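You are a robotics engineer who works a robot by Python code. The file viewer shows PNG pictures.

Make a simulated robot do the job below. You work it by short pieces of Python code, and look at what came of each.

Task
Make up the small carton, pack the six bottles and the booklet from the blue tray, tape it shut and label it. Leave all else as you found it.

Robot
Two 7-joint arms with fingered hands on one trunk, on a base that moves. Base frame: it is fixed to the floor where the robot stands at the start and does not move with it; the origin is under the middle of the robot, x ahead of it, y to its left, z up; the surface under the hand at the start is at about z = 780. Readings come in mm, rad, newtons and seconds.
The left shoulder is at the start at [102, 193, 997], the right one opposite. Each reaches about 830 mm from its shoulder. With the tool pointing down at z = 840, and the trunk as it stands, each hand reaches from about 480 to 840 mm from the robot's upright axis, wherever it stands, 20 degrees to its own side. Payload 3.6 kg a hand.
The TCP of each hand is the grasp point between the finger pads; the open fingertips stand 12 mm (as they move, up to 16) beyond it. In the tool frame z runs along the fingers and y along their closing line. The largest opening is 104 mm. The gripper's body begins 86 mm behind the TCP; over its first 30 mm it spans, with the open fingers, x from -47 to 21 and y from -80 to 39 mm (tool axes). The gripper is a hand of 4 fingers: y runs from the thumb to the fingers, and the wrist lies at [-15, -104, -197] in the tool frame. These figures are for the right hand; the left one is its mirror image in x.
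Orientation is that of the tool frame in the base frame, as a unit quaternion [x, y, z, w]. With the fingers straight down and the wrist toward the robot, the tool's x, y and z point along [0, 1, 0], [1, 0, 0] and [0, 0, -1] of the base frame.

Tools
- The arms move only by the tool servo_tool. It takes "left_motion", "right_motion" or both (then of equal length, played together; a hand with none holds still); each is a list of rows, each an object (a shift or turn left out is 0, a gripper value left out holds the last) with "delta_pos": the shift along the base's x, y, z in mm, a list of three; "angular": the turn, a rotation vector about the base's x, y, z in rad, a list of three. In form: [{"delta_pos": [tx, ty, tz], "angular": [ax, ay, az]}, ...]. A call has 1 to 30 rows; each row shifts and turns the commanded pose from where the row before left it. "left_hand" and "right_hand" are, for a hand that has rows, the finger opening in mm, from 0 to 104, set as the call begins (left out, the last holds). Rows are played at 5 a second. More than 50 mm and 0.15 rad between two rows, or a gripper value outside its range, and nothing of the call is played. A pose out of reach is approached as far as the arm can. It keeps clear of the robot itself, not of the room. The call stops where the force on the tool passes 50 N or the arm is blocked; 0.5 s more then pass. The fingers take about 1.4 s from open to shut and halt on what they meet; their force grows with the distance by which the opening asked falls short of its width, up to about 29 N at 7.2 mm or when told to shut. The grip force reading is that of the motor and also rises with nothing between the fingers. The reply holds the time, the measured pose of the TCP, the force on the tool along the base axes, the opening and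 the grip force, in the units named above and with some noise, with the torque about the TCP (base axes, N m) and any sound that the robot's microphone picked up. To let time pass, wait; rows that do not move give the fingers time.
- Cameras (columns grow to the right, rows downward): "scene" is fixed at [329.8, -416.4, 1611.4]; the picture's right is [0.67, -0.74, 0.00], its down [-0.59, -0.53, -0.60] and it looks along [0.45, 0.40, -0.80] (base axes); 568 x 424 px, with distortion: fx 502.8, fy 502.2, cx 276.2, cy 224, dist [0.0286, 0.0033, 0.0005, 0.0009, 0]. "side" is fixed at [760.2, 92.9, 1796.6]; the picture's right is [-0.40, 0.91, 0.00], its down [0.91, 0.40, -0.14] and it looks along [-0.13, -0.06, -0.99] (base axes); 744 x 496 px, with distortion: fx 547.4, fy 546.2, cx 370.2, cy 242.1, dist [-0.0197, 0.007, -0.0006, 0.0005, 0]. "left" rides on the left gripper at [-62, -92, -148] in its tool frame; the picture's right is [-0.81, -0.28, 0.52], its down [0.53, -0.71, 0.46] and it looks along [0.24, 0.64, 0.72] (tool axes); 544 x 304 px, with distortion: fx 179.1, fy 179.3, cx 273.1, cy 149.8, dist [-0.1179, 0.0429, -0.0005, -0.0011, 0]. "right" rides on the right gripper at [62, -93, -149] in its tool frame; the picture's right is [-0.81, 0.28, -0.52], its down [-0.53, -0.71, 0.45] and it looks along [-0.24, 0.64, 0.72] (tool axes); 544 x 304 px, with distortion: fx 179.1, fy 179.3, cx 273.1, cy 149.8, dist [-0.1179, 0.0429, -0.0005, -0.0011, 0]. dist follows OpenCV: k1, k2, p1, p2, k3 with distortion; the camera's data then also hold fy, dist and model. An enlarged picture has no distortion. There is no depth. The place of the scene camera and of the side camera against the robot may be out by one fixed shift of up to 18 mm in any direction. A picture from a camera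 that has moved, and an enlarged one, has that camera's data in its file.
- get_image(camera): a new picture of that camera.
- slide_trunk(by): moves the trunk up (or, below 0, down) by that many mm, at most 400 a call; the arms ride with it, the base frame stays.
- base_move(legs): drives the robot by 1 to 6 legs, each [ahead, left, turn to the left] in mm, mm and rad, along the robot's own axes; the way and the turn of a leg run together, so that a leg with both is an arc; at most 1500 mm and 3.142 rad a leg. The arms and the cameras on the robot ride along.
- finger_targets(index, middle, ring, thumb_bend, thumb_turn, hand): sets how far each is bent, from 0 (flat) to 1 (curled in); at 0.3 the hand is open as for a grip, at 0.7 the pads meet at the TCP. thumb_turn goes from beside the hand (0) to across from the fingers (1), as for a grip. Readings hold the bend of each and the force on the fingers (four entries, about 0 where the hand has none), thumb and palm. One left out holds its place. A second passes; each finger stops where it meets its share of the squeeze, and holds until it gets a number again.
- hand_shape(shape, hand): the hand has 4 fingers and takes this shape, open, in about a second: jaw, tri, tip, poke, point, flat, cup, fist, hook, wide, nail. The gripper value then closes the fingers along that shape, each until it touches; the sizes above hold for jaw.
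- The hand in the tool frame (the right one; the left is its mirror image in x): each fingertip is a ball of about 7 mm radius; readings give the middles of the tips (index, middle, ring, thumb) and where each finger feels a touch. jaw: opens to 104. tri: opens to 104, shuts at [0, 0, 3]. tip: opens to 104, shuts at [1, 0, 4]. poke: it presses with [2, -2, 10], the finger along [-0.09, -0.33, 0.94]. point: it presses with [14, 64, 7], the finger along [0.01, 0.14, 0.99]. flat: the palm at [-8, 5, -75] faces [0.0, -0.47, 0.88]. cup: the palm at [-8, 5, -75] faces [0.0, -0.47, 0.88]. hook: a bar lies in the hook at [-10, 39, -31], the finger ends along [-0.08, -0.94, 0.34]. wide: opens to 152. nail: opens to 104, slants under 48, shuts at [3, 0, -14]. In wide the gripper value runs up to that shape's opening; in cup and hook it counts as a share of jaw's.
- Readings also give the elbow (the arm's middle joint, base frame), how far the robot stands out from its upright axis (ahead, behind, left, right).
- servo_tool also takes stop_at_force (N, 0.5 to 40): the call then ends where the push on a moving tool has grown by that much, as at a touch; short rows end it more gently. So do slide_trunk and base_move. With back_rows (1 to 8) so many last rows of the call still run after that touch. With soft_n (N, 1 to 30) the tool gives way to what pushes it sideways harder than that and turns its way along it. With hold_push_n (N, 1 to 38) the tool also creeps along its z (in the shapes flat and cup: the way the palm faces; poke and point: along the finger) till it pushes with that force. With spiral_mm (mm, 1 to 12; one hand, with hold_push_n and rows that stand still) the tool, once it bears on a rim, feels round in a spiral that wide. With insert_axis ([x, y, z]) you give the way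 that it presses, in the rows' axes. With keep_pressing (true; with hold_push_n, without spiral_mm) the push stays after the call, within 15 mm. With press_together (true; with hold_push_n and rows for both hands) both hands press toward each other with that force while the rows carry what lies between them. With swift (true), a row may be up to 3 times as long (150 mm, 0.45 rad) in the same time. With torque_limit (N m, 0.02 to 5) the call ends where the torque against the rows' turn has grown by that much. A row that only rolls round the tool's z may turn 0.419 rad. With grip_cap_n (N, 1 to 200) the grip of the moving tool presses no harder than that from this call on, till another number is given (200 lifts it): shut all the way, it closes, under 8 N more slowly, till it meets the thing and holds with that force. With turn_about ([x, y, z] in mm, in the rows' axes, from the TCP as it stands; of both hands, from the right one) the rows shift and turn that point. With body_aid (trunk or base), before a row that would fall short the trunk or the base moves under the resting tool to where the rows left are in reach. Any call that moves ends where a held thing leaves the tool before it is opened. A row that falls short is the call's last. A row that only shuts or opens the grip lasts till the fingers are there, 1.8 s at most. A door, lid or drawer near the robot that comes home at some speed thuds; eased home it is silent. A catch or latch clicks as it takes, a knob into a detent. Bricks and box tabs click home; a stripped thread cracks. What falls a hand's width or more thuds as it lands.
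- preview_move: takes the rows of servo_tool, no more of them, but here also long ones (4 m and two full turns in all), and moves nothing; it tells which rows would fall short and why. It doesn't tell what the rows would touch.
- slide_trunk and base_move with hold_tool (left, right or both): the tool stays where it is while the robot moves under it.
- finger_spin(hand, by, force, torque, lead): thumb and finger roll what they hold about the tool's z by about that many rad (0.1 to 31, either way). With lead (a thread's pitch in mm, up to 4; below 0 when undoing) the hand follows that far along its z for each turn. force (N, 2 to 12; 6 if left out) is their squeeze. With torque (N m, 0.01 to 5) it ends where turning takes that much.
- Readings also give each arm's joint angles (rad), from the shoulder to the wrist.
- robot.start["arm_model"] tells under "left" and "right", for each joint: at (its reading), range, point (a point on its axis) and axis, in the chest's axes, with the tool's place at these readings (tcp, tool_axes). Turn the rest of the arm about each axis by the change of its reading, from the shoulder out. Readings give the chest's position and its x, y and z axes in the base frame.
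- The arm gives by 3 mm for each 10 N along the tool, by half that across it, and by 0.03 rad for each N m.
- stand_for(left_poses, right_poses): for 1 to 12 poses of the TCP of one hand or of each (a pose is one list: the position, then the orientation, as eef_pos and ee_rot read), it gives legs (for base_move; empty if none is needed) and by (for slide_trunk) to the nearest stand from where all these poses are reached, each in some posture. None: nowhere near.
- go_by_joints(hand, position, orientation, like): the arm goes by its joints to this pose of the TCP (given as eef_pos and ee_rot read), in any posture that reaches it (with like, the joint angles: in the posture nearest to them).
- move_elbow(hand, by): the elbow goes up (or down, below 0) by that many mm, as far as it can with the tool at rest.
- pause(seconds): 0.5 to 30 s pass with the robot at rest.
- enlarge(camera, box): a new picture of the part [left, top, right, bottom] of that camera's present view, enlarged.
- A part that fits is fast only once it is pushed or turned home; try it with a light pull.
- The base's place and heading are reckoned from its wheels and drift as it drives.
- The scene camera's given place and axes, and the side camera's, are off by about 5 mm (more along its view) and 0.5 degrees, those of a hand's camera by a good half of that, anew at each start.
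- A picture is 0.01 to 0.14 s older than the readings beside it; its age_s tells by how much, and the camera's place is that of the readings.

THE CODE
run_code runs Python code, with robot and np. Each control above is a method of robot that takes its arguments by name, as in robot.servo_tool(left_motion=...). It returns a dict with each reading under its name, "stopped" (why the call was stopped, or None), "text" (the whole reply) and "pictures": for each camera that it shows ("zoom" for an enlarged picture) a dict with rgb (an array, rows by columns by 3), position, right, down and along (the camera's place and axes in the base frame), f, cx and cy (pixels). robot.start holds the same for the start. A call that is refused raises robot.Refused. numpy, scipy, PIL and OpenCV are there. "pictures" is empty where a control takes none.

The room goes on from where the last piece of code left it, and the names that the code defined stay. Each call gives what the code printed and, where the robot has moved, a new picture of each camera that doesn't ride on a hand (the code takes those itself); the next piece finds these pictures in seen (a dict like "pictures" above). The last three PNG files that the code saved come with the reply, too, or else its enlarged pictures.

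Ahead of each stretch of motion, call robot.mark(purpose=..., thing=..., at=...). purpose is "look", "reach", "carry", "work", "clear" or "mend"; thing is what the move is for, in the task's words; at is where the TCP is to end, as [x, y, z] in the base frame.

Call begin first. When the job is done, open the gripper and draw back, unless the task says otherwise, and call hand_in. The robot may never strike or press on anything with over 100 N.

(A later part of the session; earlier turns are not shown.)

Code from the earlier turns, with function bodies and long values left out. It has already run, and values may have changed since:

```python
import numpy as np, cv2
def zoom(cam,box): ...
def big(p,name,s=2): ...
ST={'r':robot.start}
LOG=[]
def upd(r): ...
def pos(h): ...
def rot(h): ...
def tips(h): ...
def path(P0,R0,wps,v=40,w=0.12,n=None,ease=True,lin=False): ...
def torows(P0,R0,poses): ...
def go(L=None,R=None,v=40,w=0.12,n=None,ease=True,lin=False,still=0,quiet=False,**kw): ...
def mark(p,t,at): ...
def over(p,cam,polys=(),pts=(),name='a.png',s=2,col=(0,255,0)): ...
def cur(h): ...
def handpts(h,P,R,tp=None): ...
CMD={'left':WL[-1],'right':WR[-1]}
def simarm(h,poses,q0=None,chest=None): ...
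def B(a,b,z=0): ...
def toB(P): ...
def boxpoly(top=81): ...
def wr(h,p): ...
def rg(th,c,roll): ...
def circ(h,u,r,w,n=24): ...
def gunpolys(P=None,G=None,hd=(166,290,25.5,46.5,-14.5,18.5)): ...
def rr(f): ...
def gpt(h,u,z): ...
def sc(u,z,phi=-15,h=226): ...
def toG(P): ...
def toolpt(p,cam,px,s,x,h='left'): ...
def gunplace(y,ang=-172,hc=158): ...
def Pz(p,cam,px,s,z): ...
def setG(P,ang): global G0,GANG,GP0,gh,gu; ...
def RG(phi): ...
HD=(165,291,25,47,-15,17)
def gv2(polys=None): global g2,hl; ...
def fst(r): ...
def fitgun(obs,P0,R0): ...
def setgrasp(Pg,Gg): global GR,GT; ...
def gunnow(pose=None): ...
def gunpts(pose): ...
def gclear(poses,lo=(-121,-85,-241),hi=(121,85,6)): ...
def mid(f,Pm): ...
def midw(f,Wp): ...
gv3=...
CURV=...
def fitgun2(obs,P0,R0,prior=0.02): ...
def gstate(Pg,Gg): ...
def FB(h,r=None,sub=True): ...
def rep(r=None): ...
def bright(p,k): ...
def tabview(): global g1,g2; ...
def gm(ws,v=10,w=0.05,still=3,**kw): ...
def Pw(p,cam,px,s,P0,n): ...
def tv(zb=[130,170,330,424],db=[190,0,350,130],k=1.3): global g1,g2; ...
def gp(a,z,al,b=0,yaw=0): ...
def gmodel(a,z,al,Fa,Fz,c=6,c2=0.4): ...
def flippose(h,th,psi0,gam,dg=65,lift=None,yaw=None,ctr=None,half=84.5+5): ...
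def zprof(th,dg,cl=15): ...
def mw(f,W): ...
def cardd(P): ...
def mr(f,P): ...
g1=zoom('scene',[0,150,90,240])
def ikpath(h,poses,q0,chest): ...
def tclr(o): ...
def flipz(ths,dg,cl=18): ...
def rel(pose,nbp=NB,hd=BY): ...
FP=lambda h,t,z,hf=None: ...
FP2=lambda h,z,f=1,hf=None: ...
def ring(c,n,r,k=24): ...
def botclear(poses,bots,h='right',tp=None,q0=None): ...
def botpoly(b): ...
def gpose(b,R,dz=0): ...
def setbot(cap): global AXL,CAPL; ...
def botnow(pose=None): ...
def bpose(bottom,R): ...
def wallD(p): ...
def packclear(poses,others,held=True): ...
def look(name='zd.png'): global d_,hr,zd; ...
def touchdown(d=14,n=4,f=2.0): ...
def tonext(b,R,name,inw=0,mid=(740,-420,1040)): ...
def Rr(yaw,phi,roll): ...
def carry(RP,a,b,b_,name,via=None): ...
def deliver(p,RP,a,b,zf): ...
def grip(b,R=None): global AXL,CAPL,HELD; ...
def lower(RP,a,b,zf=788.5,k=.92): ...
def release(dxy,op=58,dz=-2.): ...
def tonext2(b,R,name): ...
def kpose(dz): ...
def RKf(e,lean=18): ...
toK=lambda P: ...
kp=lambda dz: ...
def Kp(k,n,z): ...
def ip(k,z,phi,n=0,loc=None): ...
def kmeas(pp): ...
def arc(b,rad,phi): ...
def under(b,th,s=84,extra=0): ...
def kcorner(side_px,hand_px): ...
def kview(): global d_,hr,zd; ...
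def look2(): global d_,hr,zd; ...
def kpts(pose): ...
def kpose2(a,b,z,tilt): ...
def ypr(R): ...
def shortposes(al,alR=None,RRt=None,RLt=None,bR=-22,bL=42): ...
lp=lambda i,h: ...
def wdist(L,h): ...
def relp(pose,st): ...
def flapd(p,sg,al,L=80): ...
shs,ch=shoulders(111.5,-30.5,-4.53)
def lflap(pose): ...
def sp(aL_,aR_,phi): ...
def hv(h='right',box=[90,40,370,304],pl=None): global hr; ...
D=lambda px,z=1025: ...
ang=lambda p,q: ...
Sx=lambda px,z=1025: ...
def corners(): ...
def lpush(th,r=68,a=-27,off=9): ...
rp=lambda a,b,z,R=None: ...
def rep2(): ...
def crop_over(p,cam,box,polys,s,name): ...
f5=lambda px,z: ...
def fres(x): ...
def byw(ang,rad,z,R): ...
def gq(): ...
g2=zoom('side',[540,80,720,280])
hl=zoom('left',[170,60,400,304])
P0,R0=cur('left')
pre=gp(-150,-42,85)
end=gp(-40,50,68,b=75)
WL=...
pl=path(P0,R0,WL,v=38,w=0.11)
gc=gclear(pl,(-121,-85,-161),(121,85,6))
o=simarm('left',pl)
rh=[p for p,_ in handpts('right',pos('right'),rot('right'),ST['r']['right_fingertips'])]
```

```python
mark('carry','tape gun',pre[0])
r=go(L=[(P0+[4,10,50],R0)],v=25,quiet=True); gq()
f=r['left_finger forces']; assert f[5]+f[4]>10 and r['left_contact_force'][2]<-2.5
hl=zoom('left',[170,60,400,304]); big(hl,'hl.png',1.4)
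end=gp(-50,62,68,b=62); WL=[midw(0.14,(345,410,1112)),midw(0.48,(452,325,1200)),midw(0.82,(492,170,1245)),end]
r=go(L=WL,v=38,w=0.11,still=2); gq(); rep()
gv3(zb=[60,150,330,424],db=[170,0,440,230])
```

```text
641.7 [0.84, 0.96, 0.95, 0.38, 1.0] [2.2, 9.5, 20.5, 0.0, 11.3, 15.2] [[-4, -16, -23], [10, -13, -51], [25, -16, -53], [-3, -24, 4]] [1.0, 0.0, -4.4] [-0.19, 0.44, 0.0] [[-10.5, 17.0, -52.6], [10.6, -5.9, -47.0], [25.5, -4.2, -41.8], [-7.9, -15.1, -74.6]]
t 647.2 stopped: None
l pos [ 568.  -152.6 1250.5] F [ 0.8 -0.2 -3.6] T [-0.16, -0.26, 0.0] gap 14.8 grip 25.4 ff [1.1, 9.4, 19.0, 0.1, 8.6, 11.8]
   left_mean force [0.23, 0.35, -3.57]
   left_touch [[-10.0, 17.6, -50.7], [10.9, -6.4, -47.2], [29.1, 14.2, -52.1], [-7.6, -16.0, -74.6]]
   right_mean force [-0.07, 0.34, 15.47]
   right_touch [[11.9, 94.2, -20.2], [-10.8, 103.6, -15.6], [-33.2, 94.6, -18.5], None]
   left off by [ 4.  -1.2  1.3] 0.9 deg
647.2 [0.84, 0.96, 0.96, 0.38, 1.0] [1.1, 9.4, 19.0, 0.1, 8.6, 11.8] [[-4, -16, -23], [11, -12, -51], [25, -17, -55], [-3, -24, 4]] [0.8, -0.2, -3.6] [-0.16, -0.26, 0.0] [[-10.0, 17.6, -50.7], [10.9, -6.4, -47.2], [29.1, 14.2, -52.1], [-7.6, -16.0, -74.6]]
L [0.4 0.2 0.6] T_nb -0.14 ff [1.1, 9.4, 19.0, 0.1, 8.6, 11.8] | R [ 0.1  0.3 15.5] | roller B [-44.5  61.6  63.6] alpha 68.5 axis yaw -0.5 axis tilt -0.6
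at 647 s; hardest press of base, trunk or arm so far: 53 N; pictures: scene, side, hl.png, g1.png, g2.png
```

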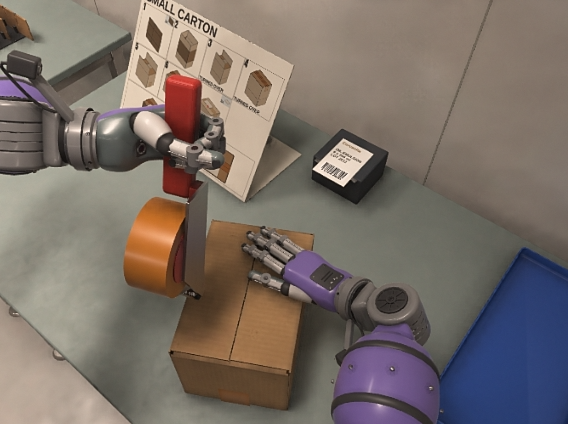

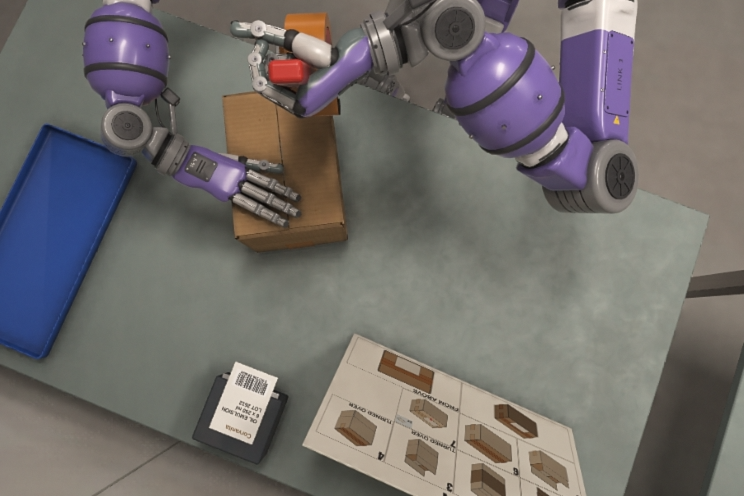

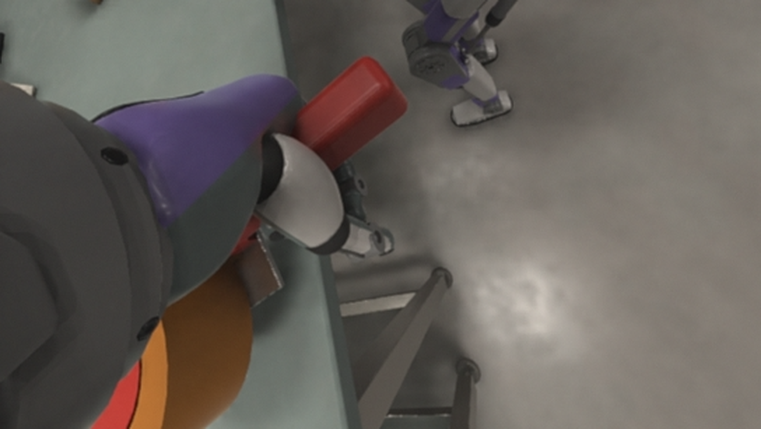

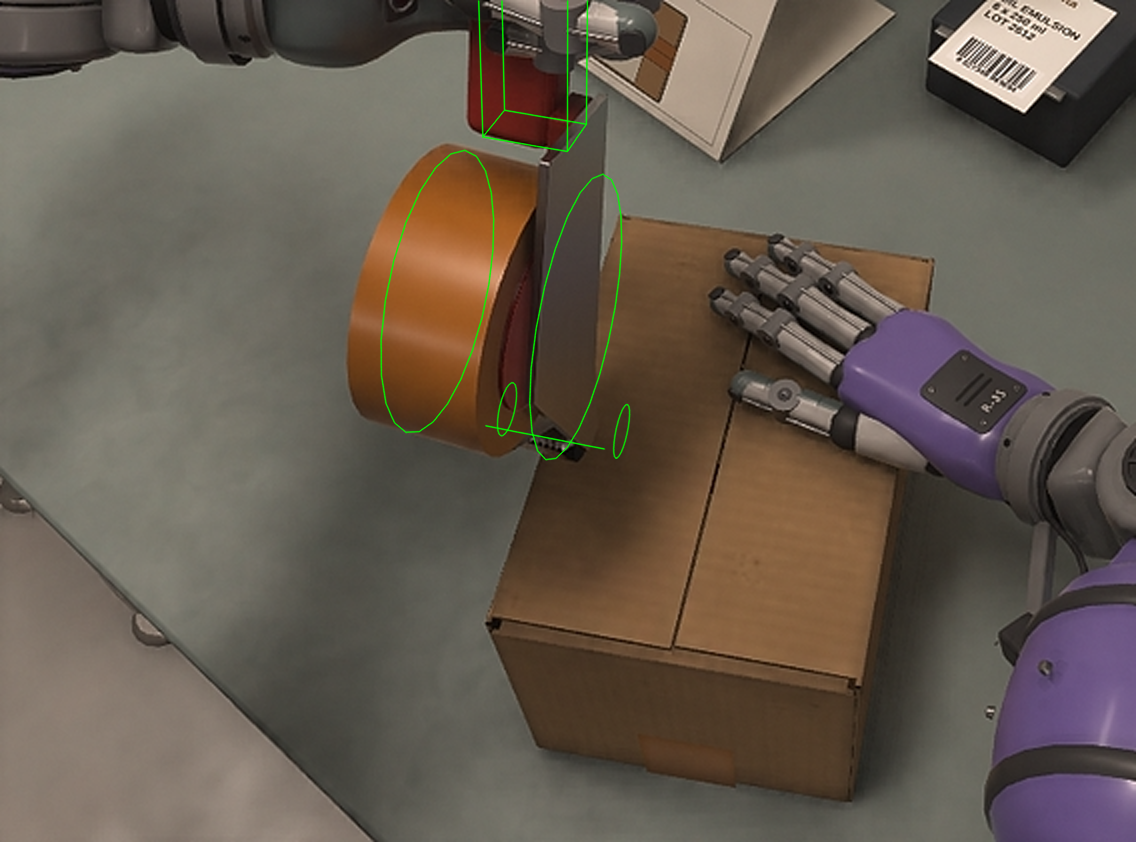

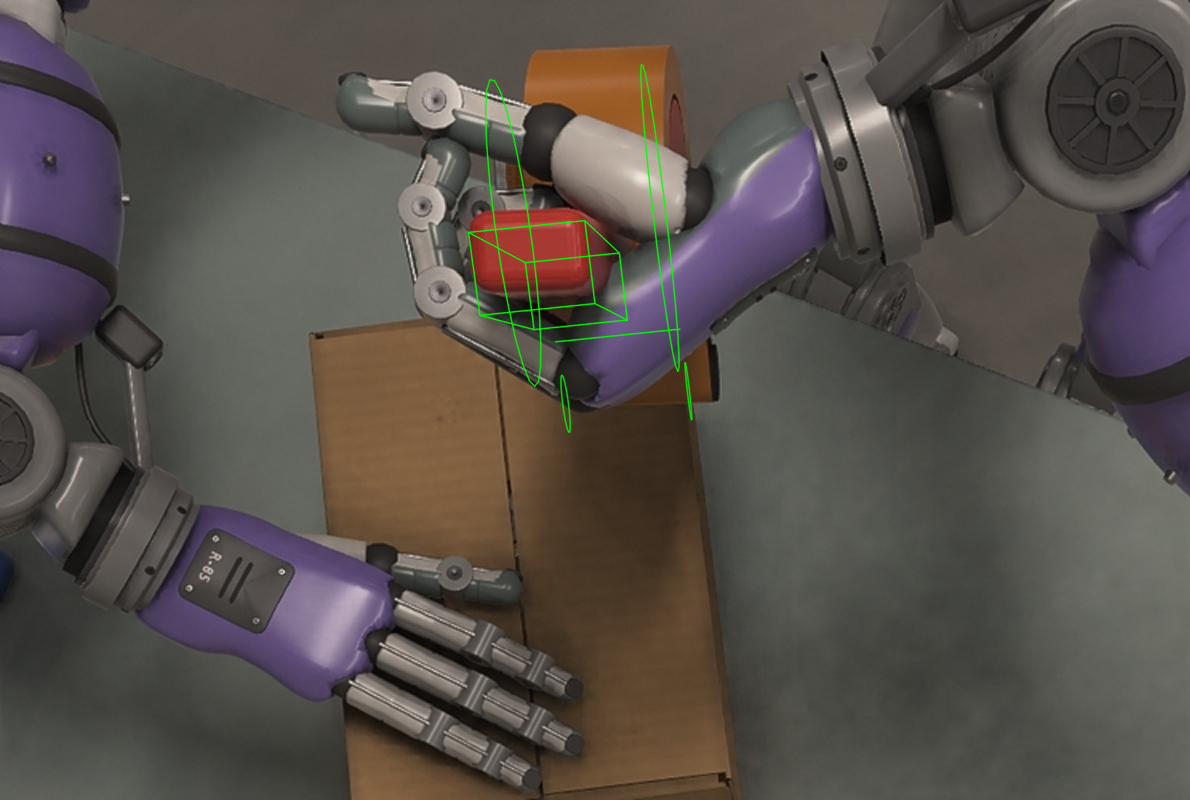

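```python
r=upd(robot.finger_targets(index=1,thumb_bend=0.85,hand='left')); gq()
gv3(zb=[100,60,300,330],db=[220,0,380,140])
hl=zoom('left',[100,60,400,304]); over(hl,'left',gunpolys(*gunnow(),HD),name='hl.png',s=2)
print({k:(np.array(v)[0].round(1),len(v)) for k,v in CURV.items()})
```

```text
649.3 [0.87, 0.96, 0.96, 0.43, 1.0] [0.5, 11.7, 18.0, 0.1, 0.0, 10.0] [[-4, -19, -31], [11, -13, -52], [25, -17, -55], [5, -33, 3]] [-0.1, 1.1, -3.4] [-0.15, -0.27, -0.02] [[-10.5, 15.8, -50.5], [10.4, -7.2, -47.3], [29.7, 15.3, -51.9], None]
{'rollL': (array([156.5,  61.2, -25. ]), 97), 'rollR': (array([156.5,  61.2,  25. ]), 97), 'rolL': (array([ 12. ,   0. , -26.5]), 49), 'rolR': (array([12. ,  0. , 26.5]), 49)}
at 649 s; hardest press of base, trunk or arm so far: 53 N; pictures: scene, side, g1.png, g2.png, hl.png
```

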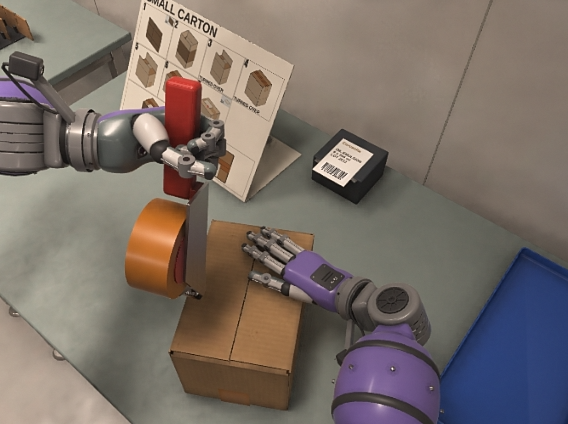

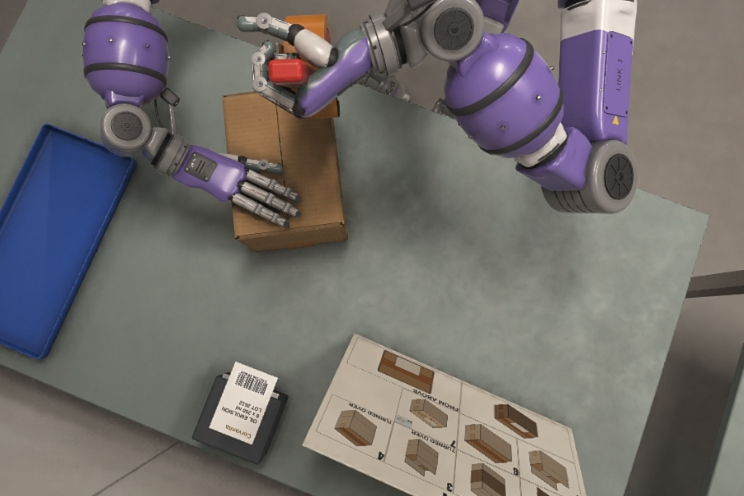

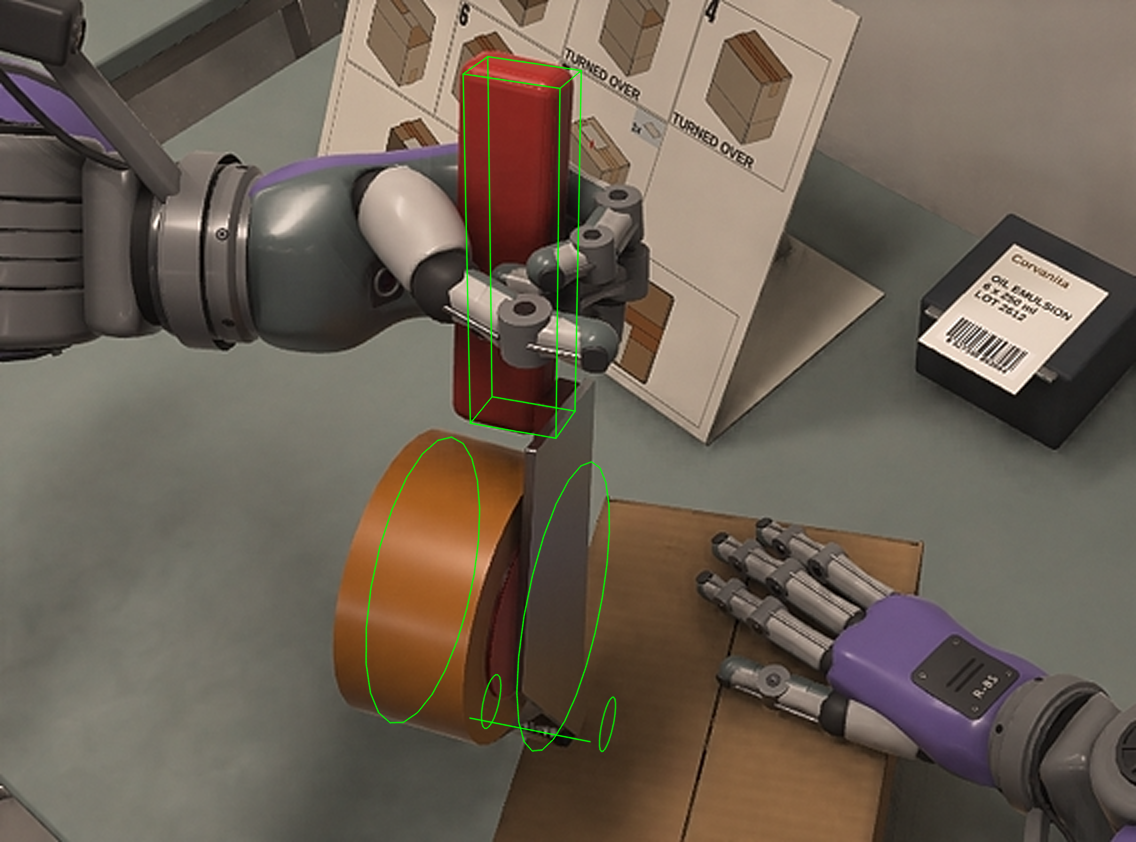

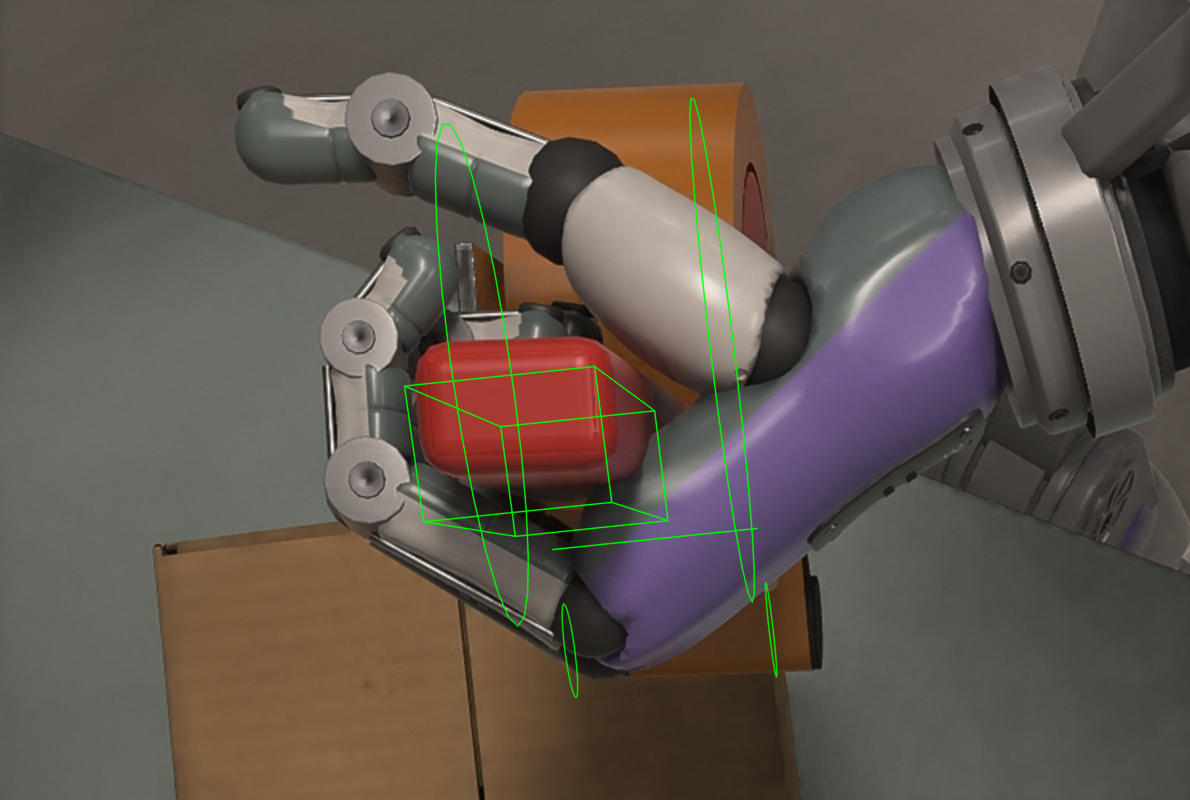

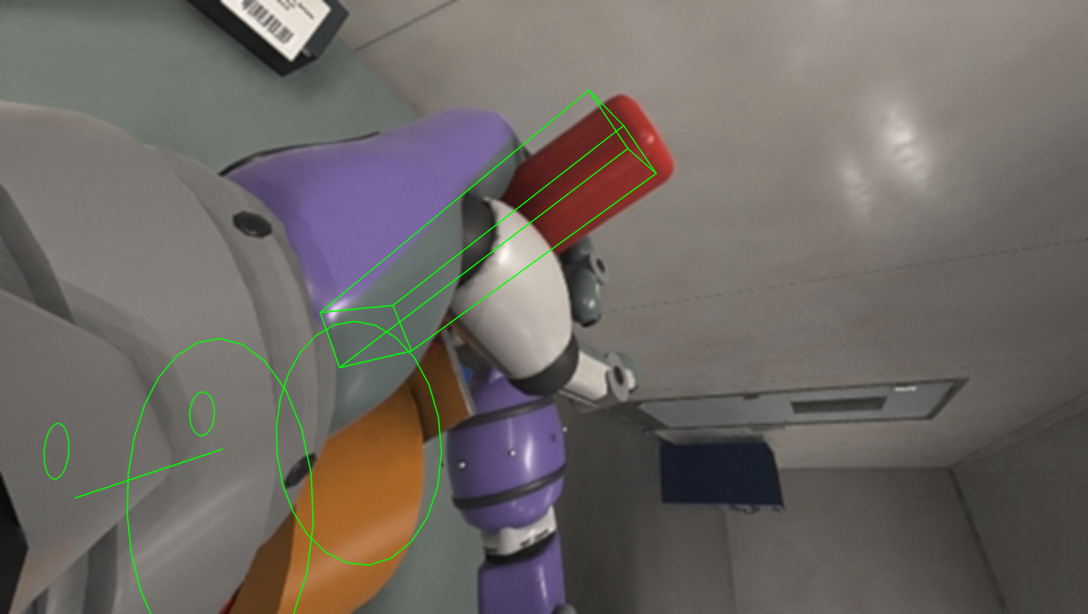

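```python
r=upd(robot.pause(seconds=1.0)); gq(); print(r['text'][:1500])
```

```text
650.3 [0.87, 0.96, 0.96, 0.43, 1.0] [0.4, 11.8, 18.2, 0.0, 0.0, 10.0] [[-4, -19, -31], [11, -13, -52], [25, -17, -55], [5, -33, 3]] [-0.9, -0.7, -3.5] [-0.16, -0.28, 0.0] [[-10.2, 15.6, -51.2], [10.2, -7.1, -48.5], [28.2, 15.0, -51.6], None]
t: 650.3
left_eef_pos: [568.3, -154.0, 1249.1]
left_ee_rot: [-0.357, -0.561, 0.587, -0.462]
left_contact_force: [-0.9, -0.7, -3.5]
left_mean force: [0.37, -0.06, -4.11]
left_wrist_torque: [-0.16, -0.28, 0.0]
left_finger_gap: 22.4
left_grasp_force: 19.9
left_shape: fingers
left_bend: [0.87, 0.96, 0.96, 0.43, 1.0]
left_finger forces: [0.4, 11.8, 18.2, 0.0, 0.0, 10.0]
left_fingertips: [[-4.0, -18.6, -31.2], [10.8, -13.2, -52.4], [24.9, -17.1, -54.6], [4.6, -33.1, 2.9]]
left_touch: [[-10.2, 15.6, -51.2], [10.2, -7.1, -48.5], [28.2, 15.0, -51.6], -]
left_joint angles: [1.773, 0.539, -0.88, 2.337, 0.62, -1.138, 2.791]
left_elbow: [482.2, 275.6, 1086.7]
right_eef_pos: [645.8, -173.8, 887.2]
right_ee_rot: [0.014, 0.975, 0.22, 0.007]
right_contact_force: [0.6, -0.4, 15.9]
right_mean force: [0.37, 0.33, 15.03]
right_wrist_torque: [1.26, -0.12, 0.01]
right_finger_gap: 0.2
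right_grasp_force: 0.0
right_shape: flat
right_bend: [0.0, 0.0, 0.0, 0.7, 0.0]
right_finger forces: [5.1, 7.2, 3.0, 0.0, 0.0, 0.0]
right_fingertips: [[11.0, 95.8, -24.6], [-11.1, 106.2, -20.2], [-33.1, 97.4, -25.0], [41.3, 57.2, -47.1]]
right_touch: [[11.2, 94.5, -20.4], [-11.7, 103.8, -14.9], [-33.2, 94.6, -18.5], -]
right_joint angles: [1.667, 0.756, -1.311, 1.262, 2.393, -1.129, -1.478]
right_elbow: [381.2, -437.5, 1060.7]
trunk travel left (down, up): [-387.0, 149.0]
robot x, y, heading: [111.4, -30.9, -0.079]
stands out: [609.0, 262.0, 407.0, 456.0]
chest position: [166.2, -36.9, 1164.6]
chest axes: [[0.8709, -0.0
at 650 s; hardest press of base, trunk or arm so far: 53 N; pictures: scene, side
```

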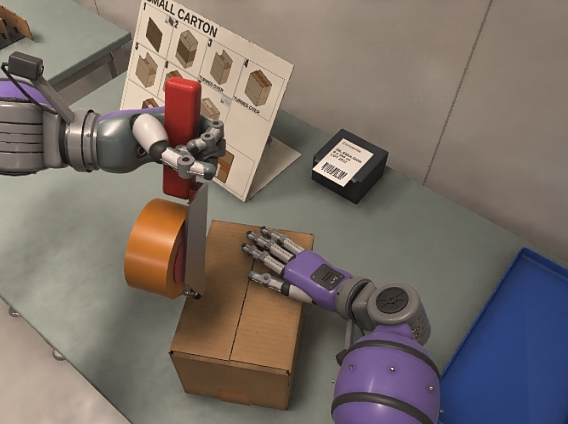

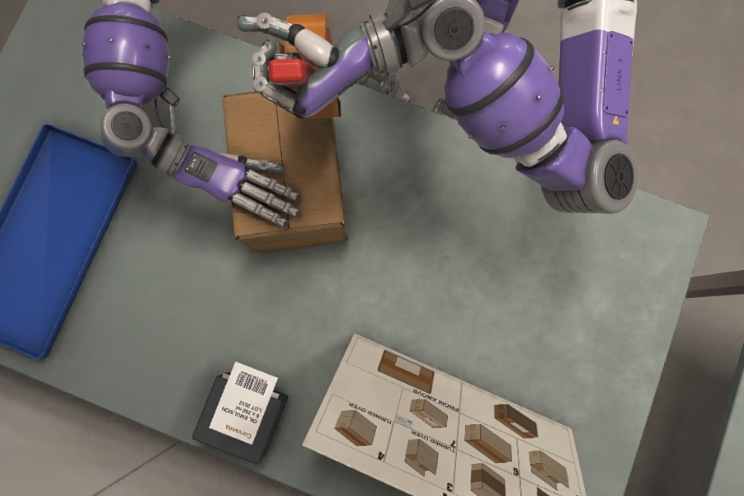

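```python
r=upd(robot.finger_targets(thumb_bend=0.85,hand='left')); gq()
r=upd(robot.pause(seconds=1.0)); gq()
print([(i,np.round(LOG[i]['left_joint angles'],2).tolist()) for i in (92,101,106,111,114)])
gv3(zb=[100,60,300,330],db=[220,0,380,140])
```

```text
651.5 [0.88, 0.96, 0.96, 0.73, 1.0] [3.1, 43.6, 24.3, 0.1, 37.1, 34.2] [[-4, -16, -34], [12, -11, -52], [24, -17, -56], [12, 4, -5]] [-0.1, 0.7, -4.4] [-0.14, -0.3, 0.03] [[-10.3, 18.6, -51.4], [10.1, -10.4, -50.5], [28.6, 16.3, -51.8], [-0.5, -16.2, -67.5]]
652.5 [0.88, 0.96, 0.96, 0.71, 1.0] [3.3, 42.5, 24.0, 0.1, 37.0, 34.0] [[-5, -15, -33], [11, -11, -52], [24, -17, -56], [11, 5, -6]] [0.2, -0.8, -4.9] [-0.14, -0.28, -0.03] [[-11.0, 18.3, -51.2], [8.8, -10.3, -49.8], [28.7, 15.9, -51.8], [-1.0, -15.5, -67.9]]
[(92, [2.01, 0.18, -1.02, 2.3, 0.56, -1.25, 2.88]), (101, [1.85, 0.04, -1.26, 2.39, 0.13, -1.4, 2.7]), (106, [1.86, 0.29, -0.86, 1.97, 0.83, -0.94, 2.43]), (111, [2.05, 0.02, -0.59, 0.37, 1.76, -0.97, 1.49]), (114, [1.79, 0.25, -0.76, 1.14, 1.54, -0.74, 1.73])]
at 652 s; hardest press of base, trunk or arm so far: 53 N; pictures: scene, side, g1.png, g2.png
```

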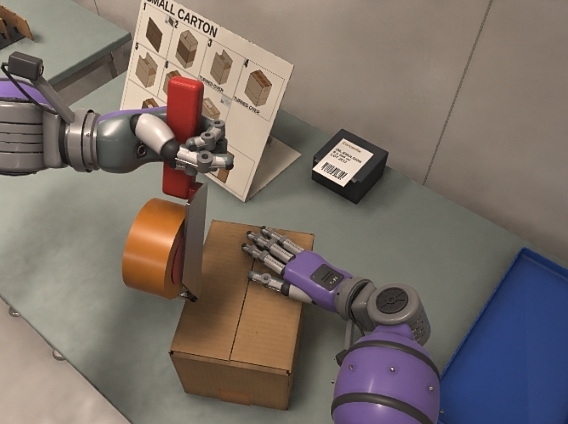

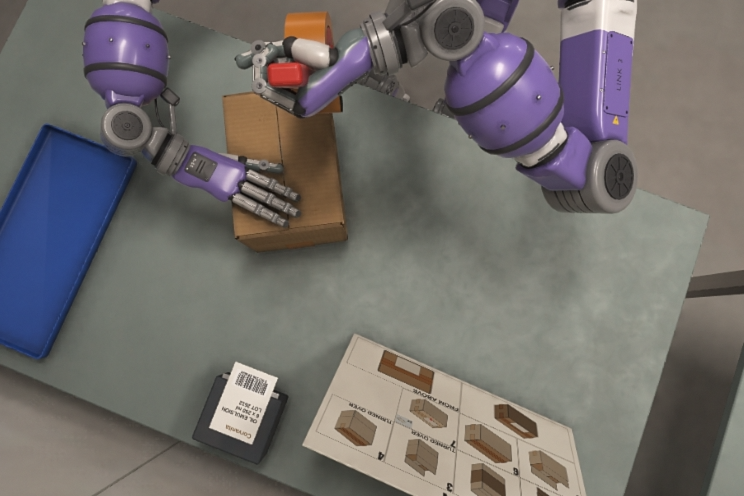

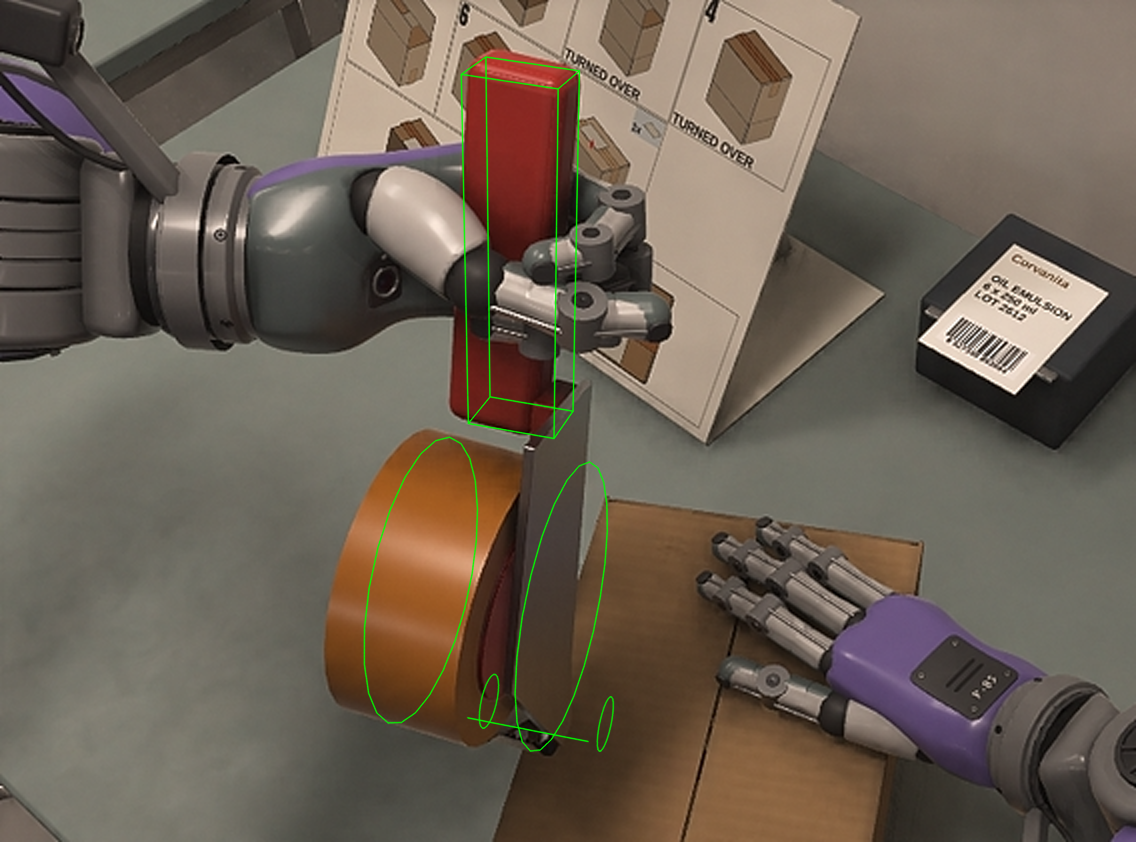

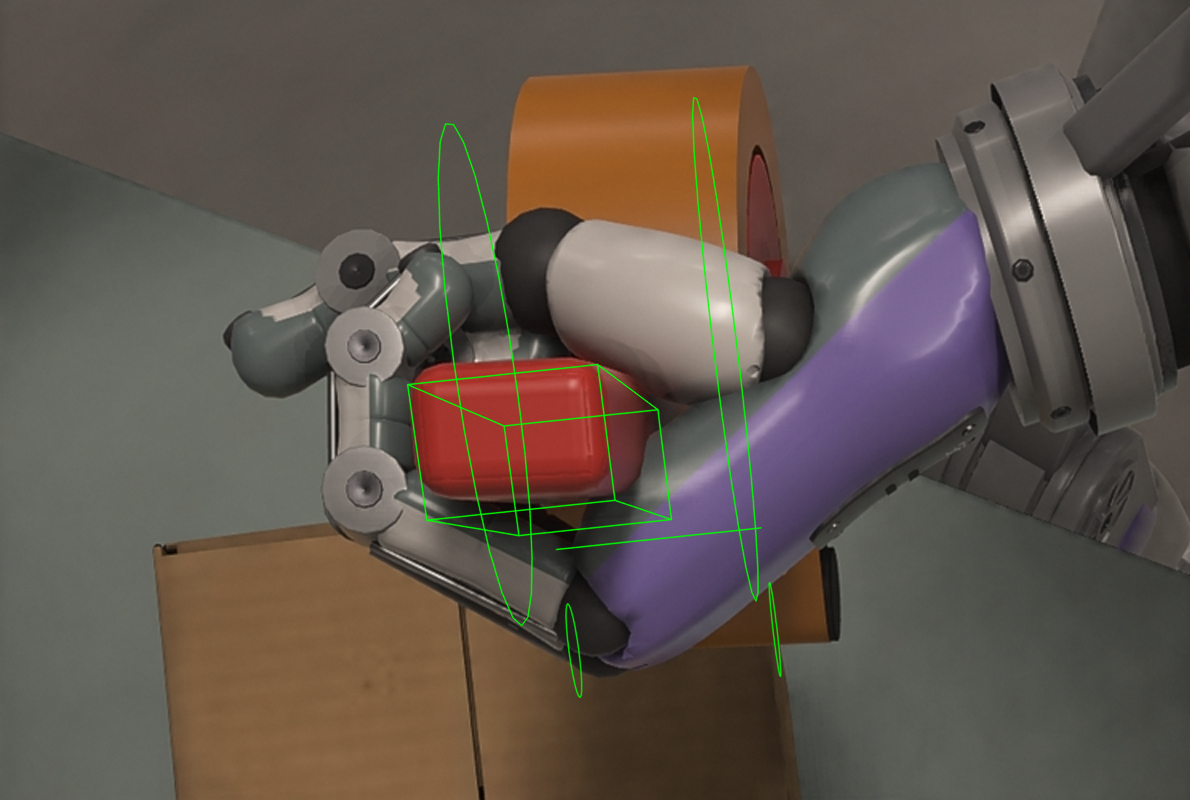

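```python
g3=zoom('scene',[115,190,235,320]); big(bright(g3,1.5),'g3.png',2)
hr=robot.get_image(camera='right')['pictures']['right']; over(hr,'right',gunpolys(*gunnow(),HD)+boxpoly()[:1],name='hr.png',s=2.5)
obs=[(g1,'scene',2,p_,'rollL') for p_ in [(412,436),(360,503),(327,620),(333,695)]]+[(g1,'scene',2,p_,'rollR') for p_ in [(502,490),(467,590),(456,690),(475,744)]]
obs+=[(g1,'scene',2,(522,68),(291,36,1)),(g2,'side',1.6,(508,428),(291,36,1))]
obs+=[(g2,'side',1.6,p_,'rollL') for p_ in [(748,67),(738,150),(742,240)]]+[(g2,'side',1.6,p_,'rollR') for p_ in [(527,78),(510,140),(507,210)]]
obs+=[(g2,'side',1.6,(831,594),(0,0,-26.5))]
Pg,Gg=fitgun2(obs,*gunnow()); gstate(Pg,Gg)
pl_=gunpolys(Pg,Gg,HD); over(g3,'scene',pl_,name='g3.png',s=2); over(g2,'side',pl_,name='g2.png',s=1.6); over(hr,'right',pl_+boxpoly()[:1],name='hr.png',s=2.5)
```

```text
res mm [ 1.4  1.8  2.4  1.1  4.9  2.   0.5  0.4 -1.2 -1.3  0.2  0.5  1.2  0.8  0.   0.1  1.2  1.3 -0.1  0.4]
roller B [-54.5  77.6  68.9] alpha 66.5 axis yaw -5.4 axis tilt -2.6
at 652 s; hardest press of base, trunk or arm so far: 53 N; pictures: g3.png, g2.png, hr.png
```

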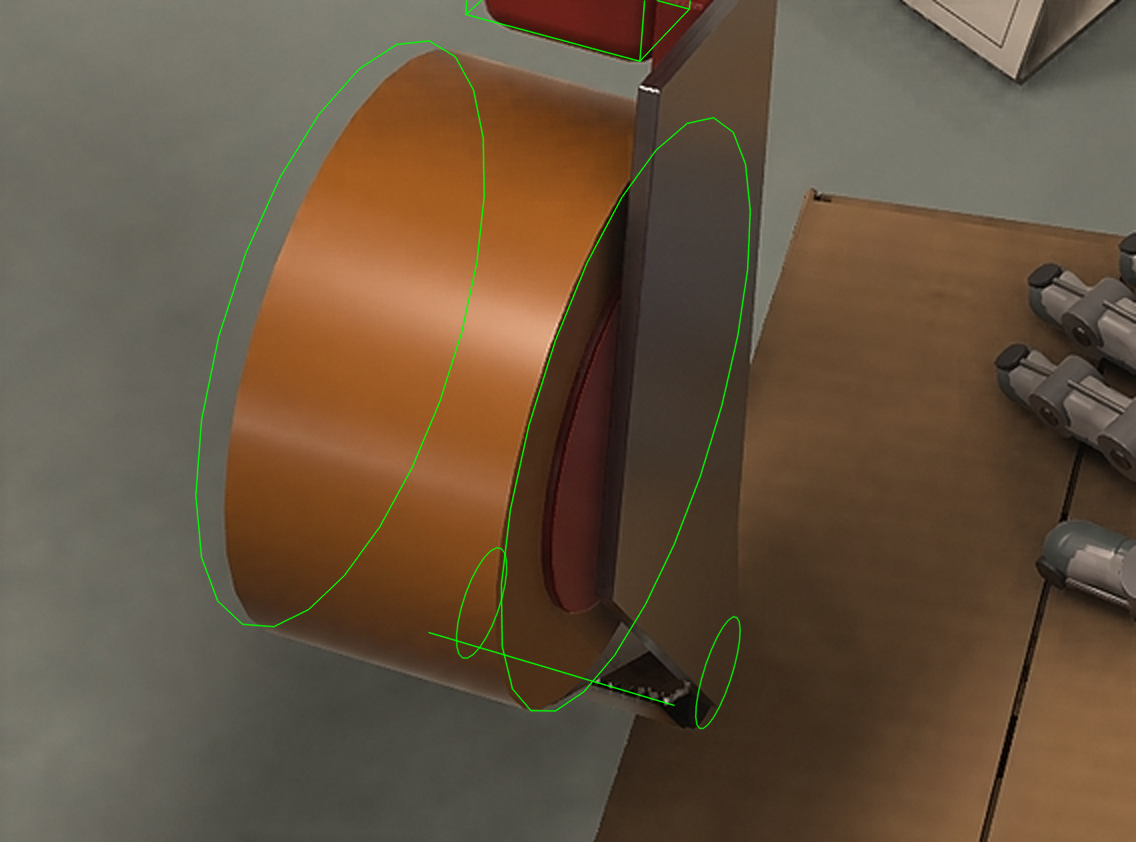

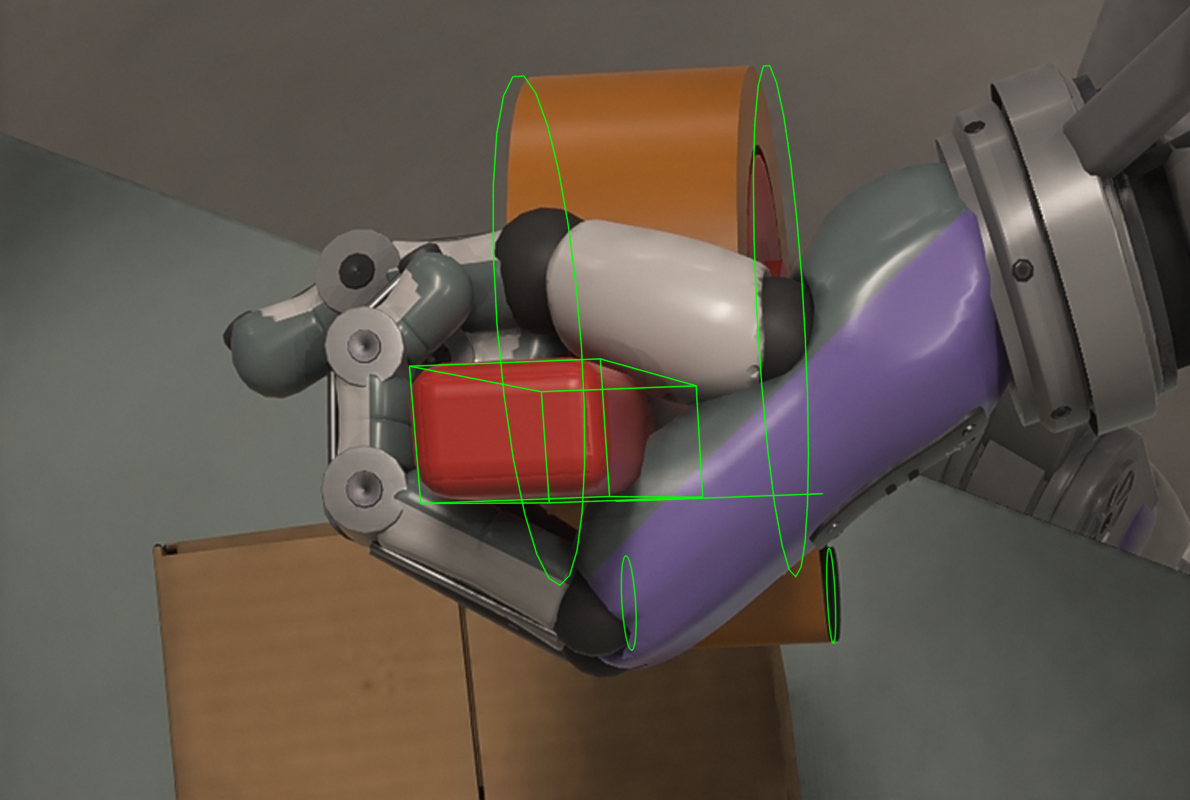

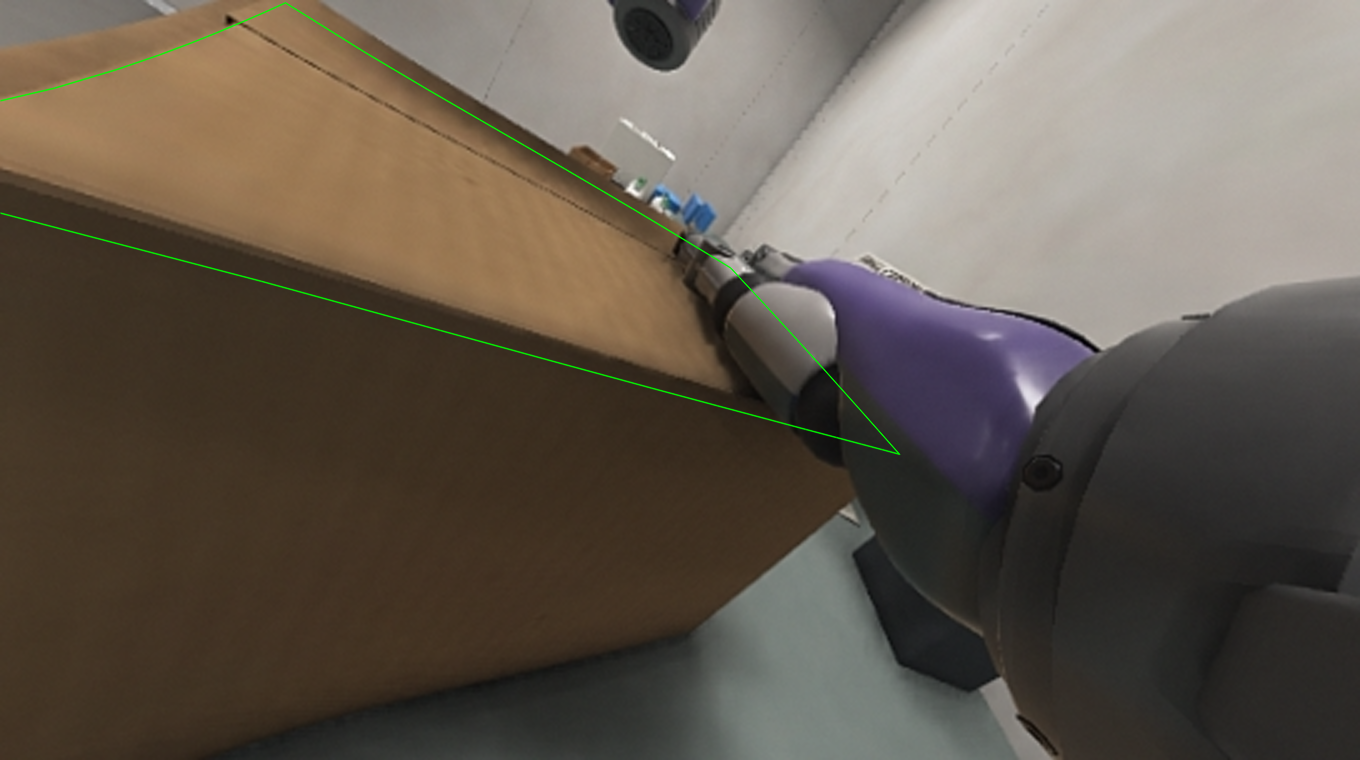

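```python
setgrasp(Pg,Gg)
zd2=zoom('side',[200,60,370,270]); over(zd2,'side',[[B(-118,0,4.5),B(118,0,4.5)],[B(a,b,3) for a,b in[(-120,-84.5),(120,-84.5),(120,84.5),(-120,84.5),(-120,-84.5)]]],name='zd.png',s=2)
zs2=zoom('scene',[160,290,310,424]); over(zs2,'scene',[[B(-118,0,4.5),B(118,0,4.5)],[B(a,b,3) for a,b in[(-120,-84.5),(120,-84.5),(120,84.5),(-120,84.5),(-120,-84.5)]],[B(-120,-84.5,-161),B(-120,84.5,-161)],[B(-120,0,0),B(-120,0,-161)]],name='zs.png',s=2)
```

```text
roller in tool [238.7  18.7 -80.9] axes [[-0.998, 0.068, 0.013], [-0.059, -0.93, 0.363], [0.037, 0.361, 0.932]]
at 652 s; hardest press of base, trunk or arm so far: 53 N; pictures: zd.png, zs.png
```

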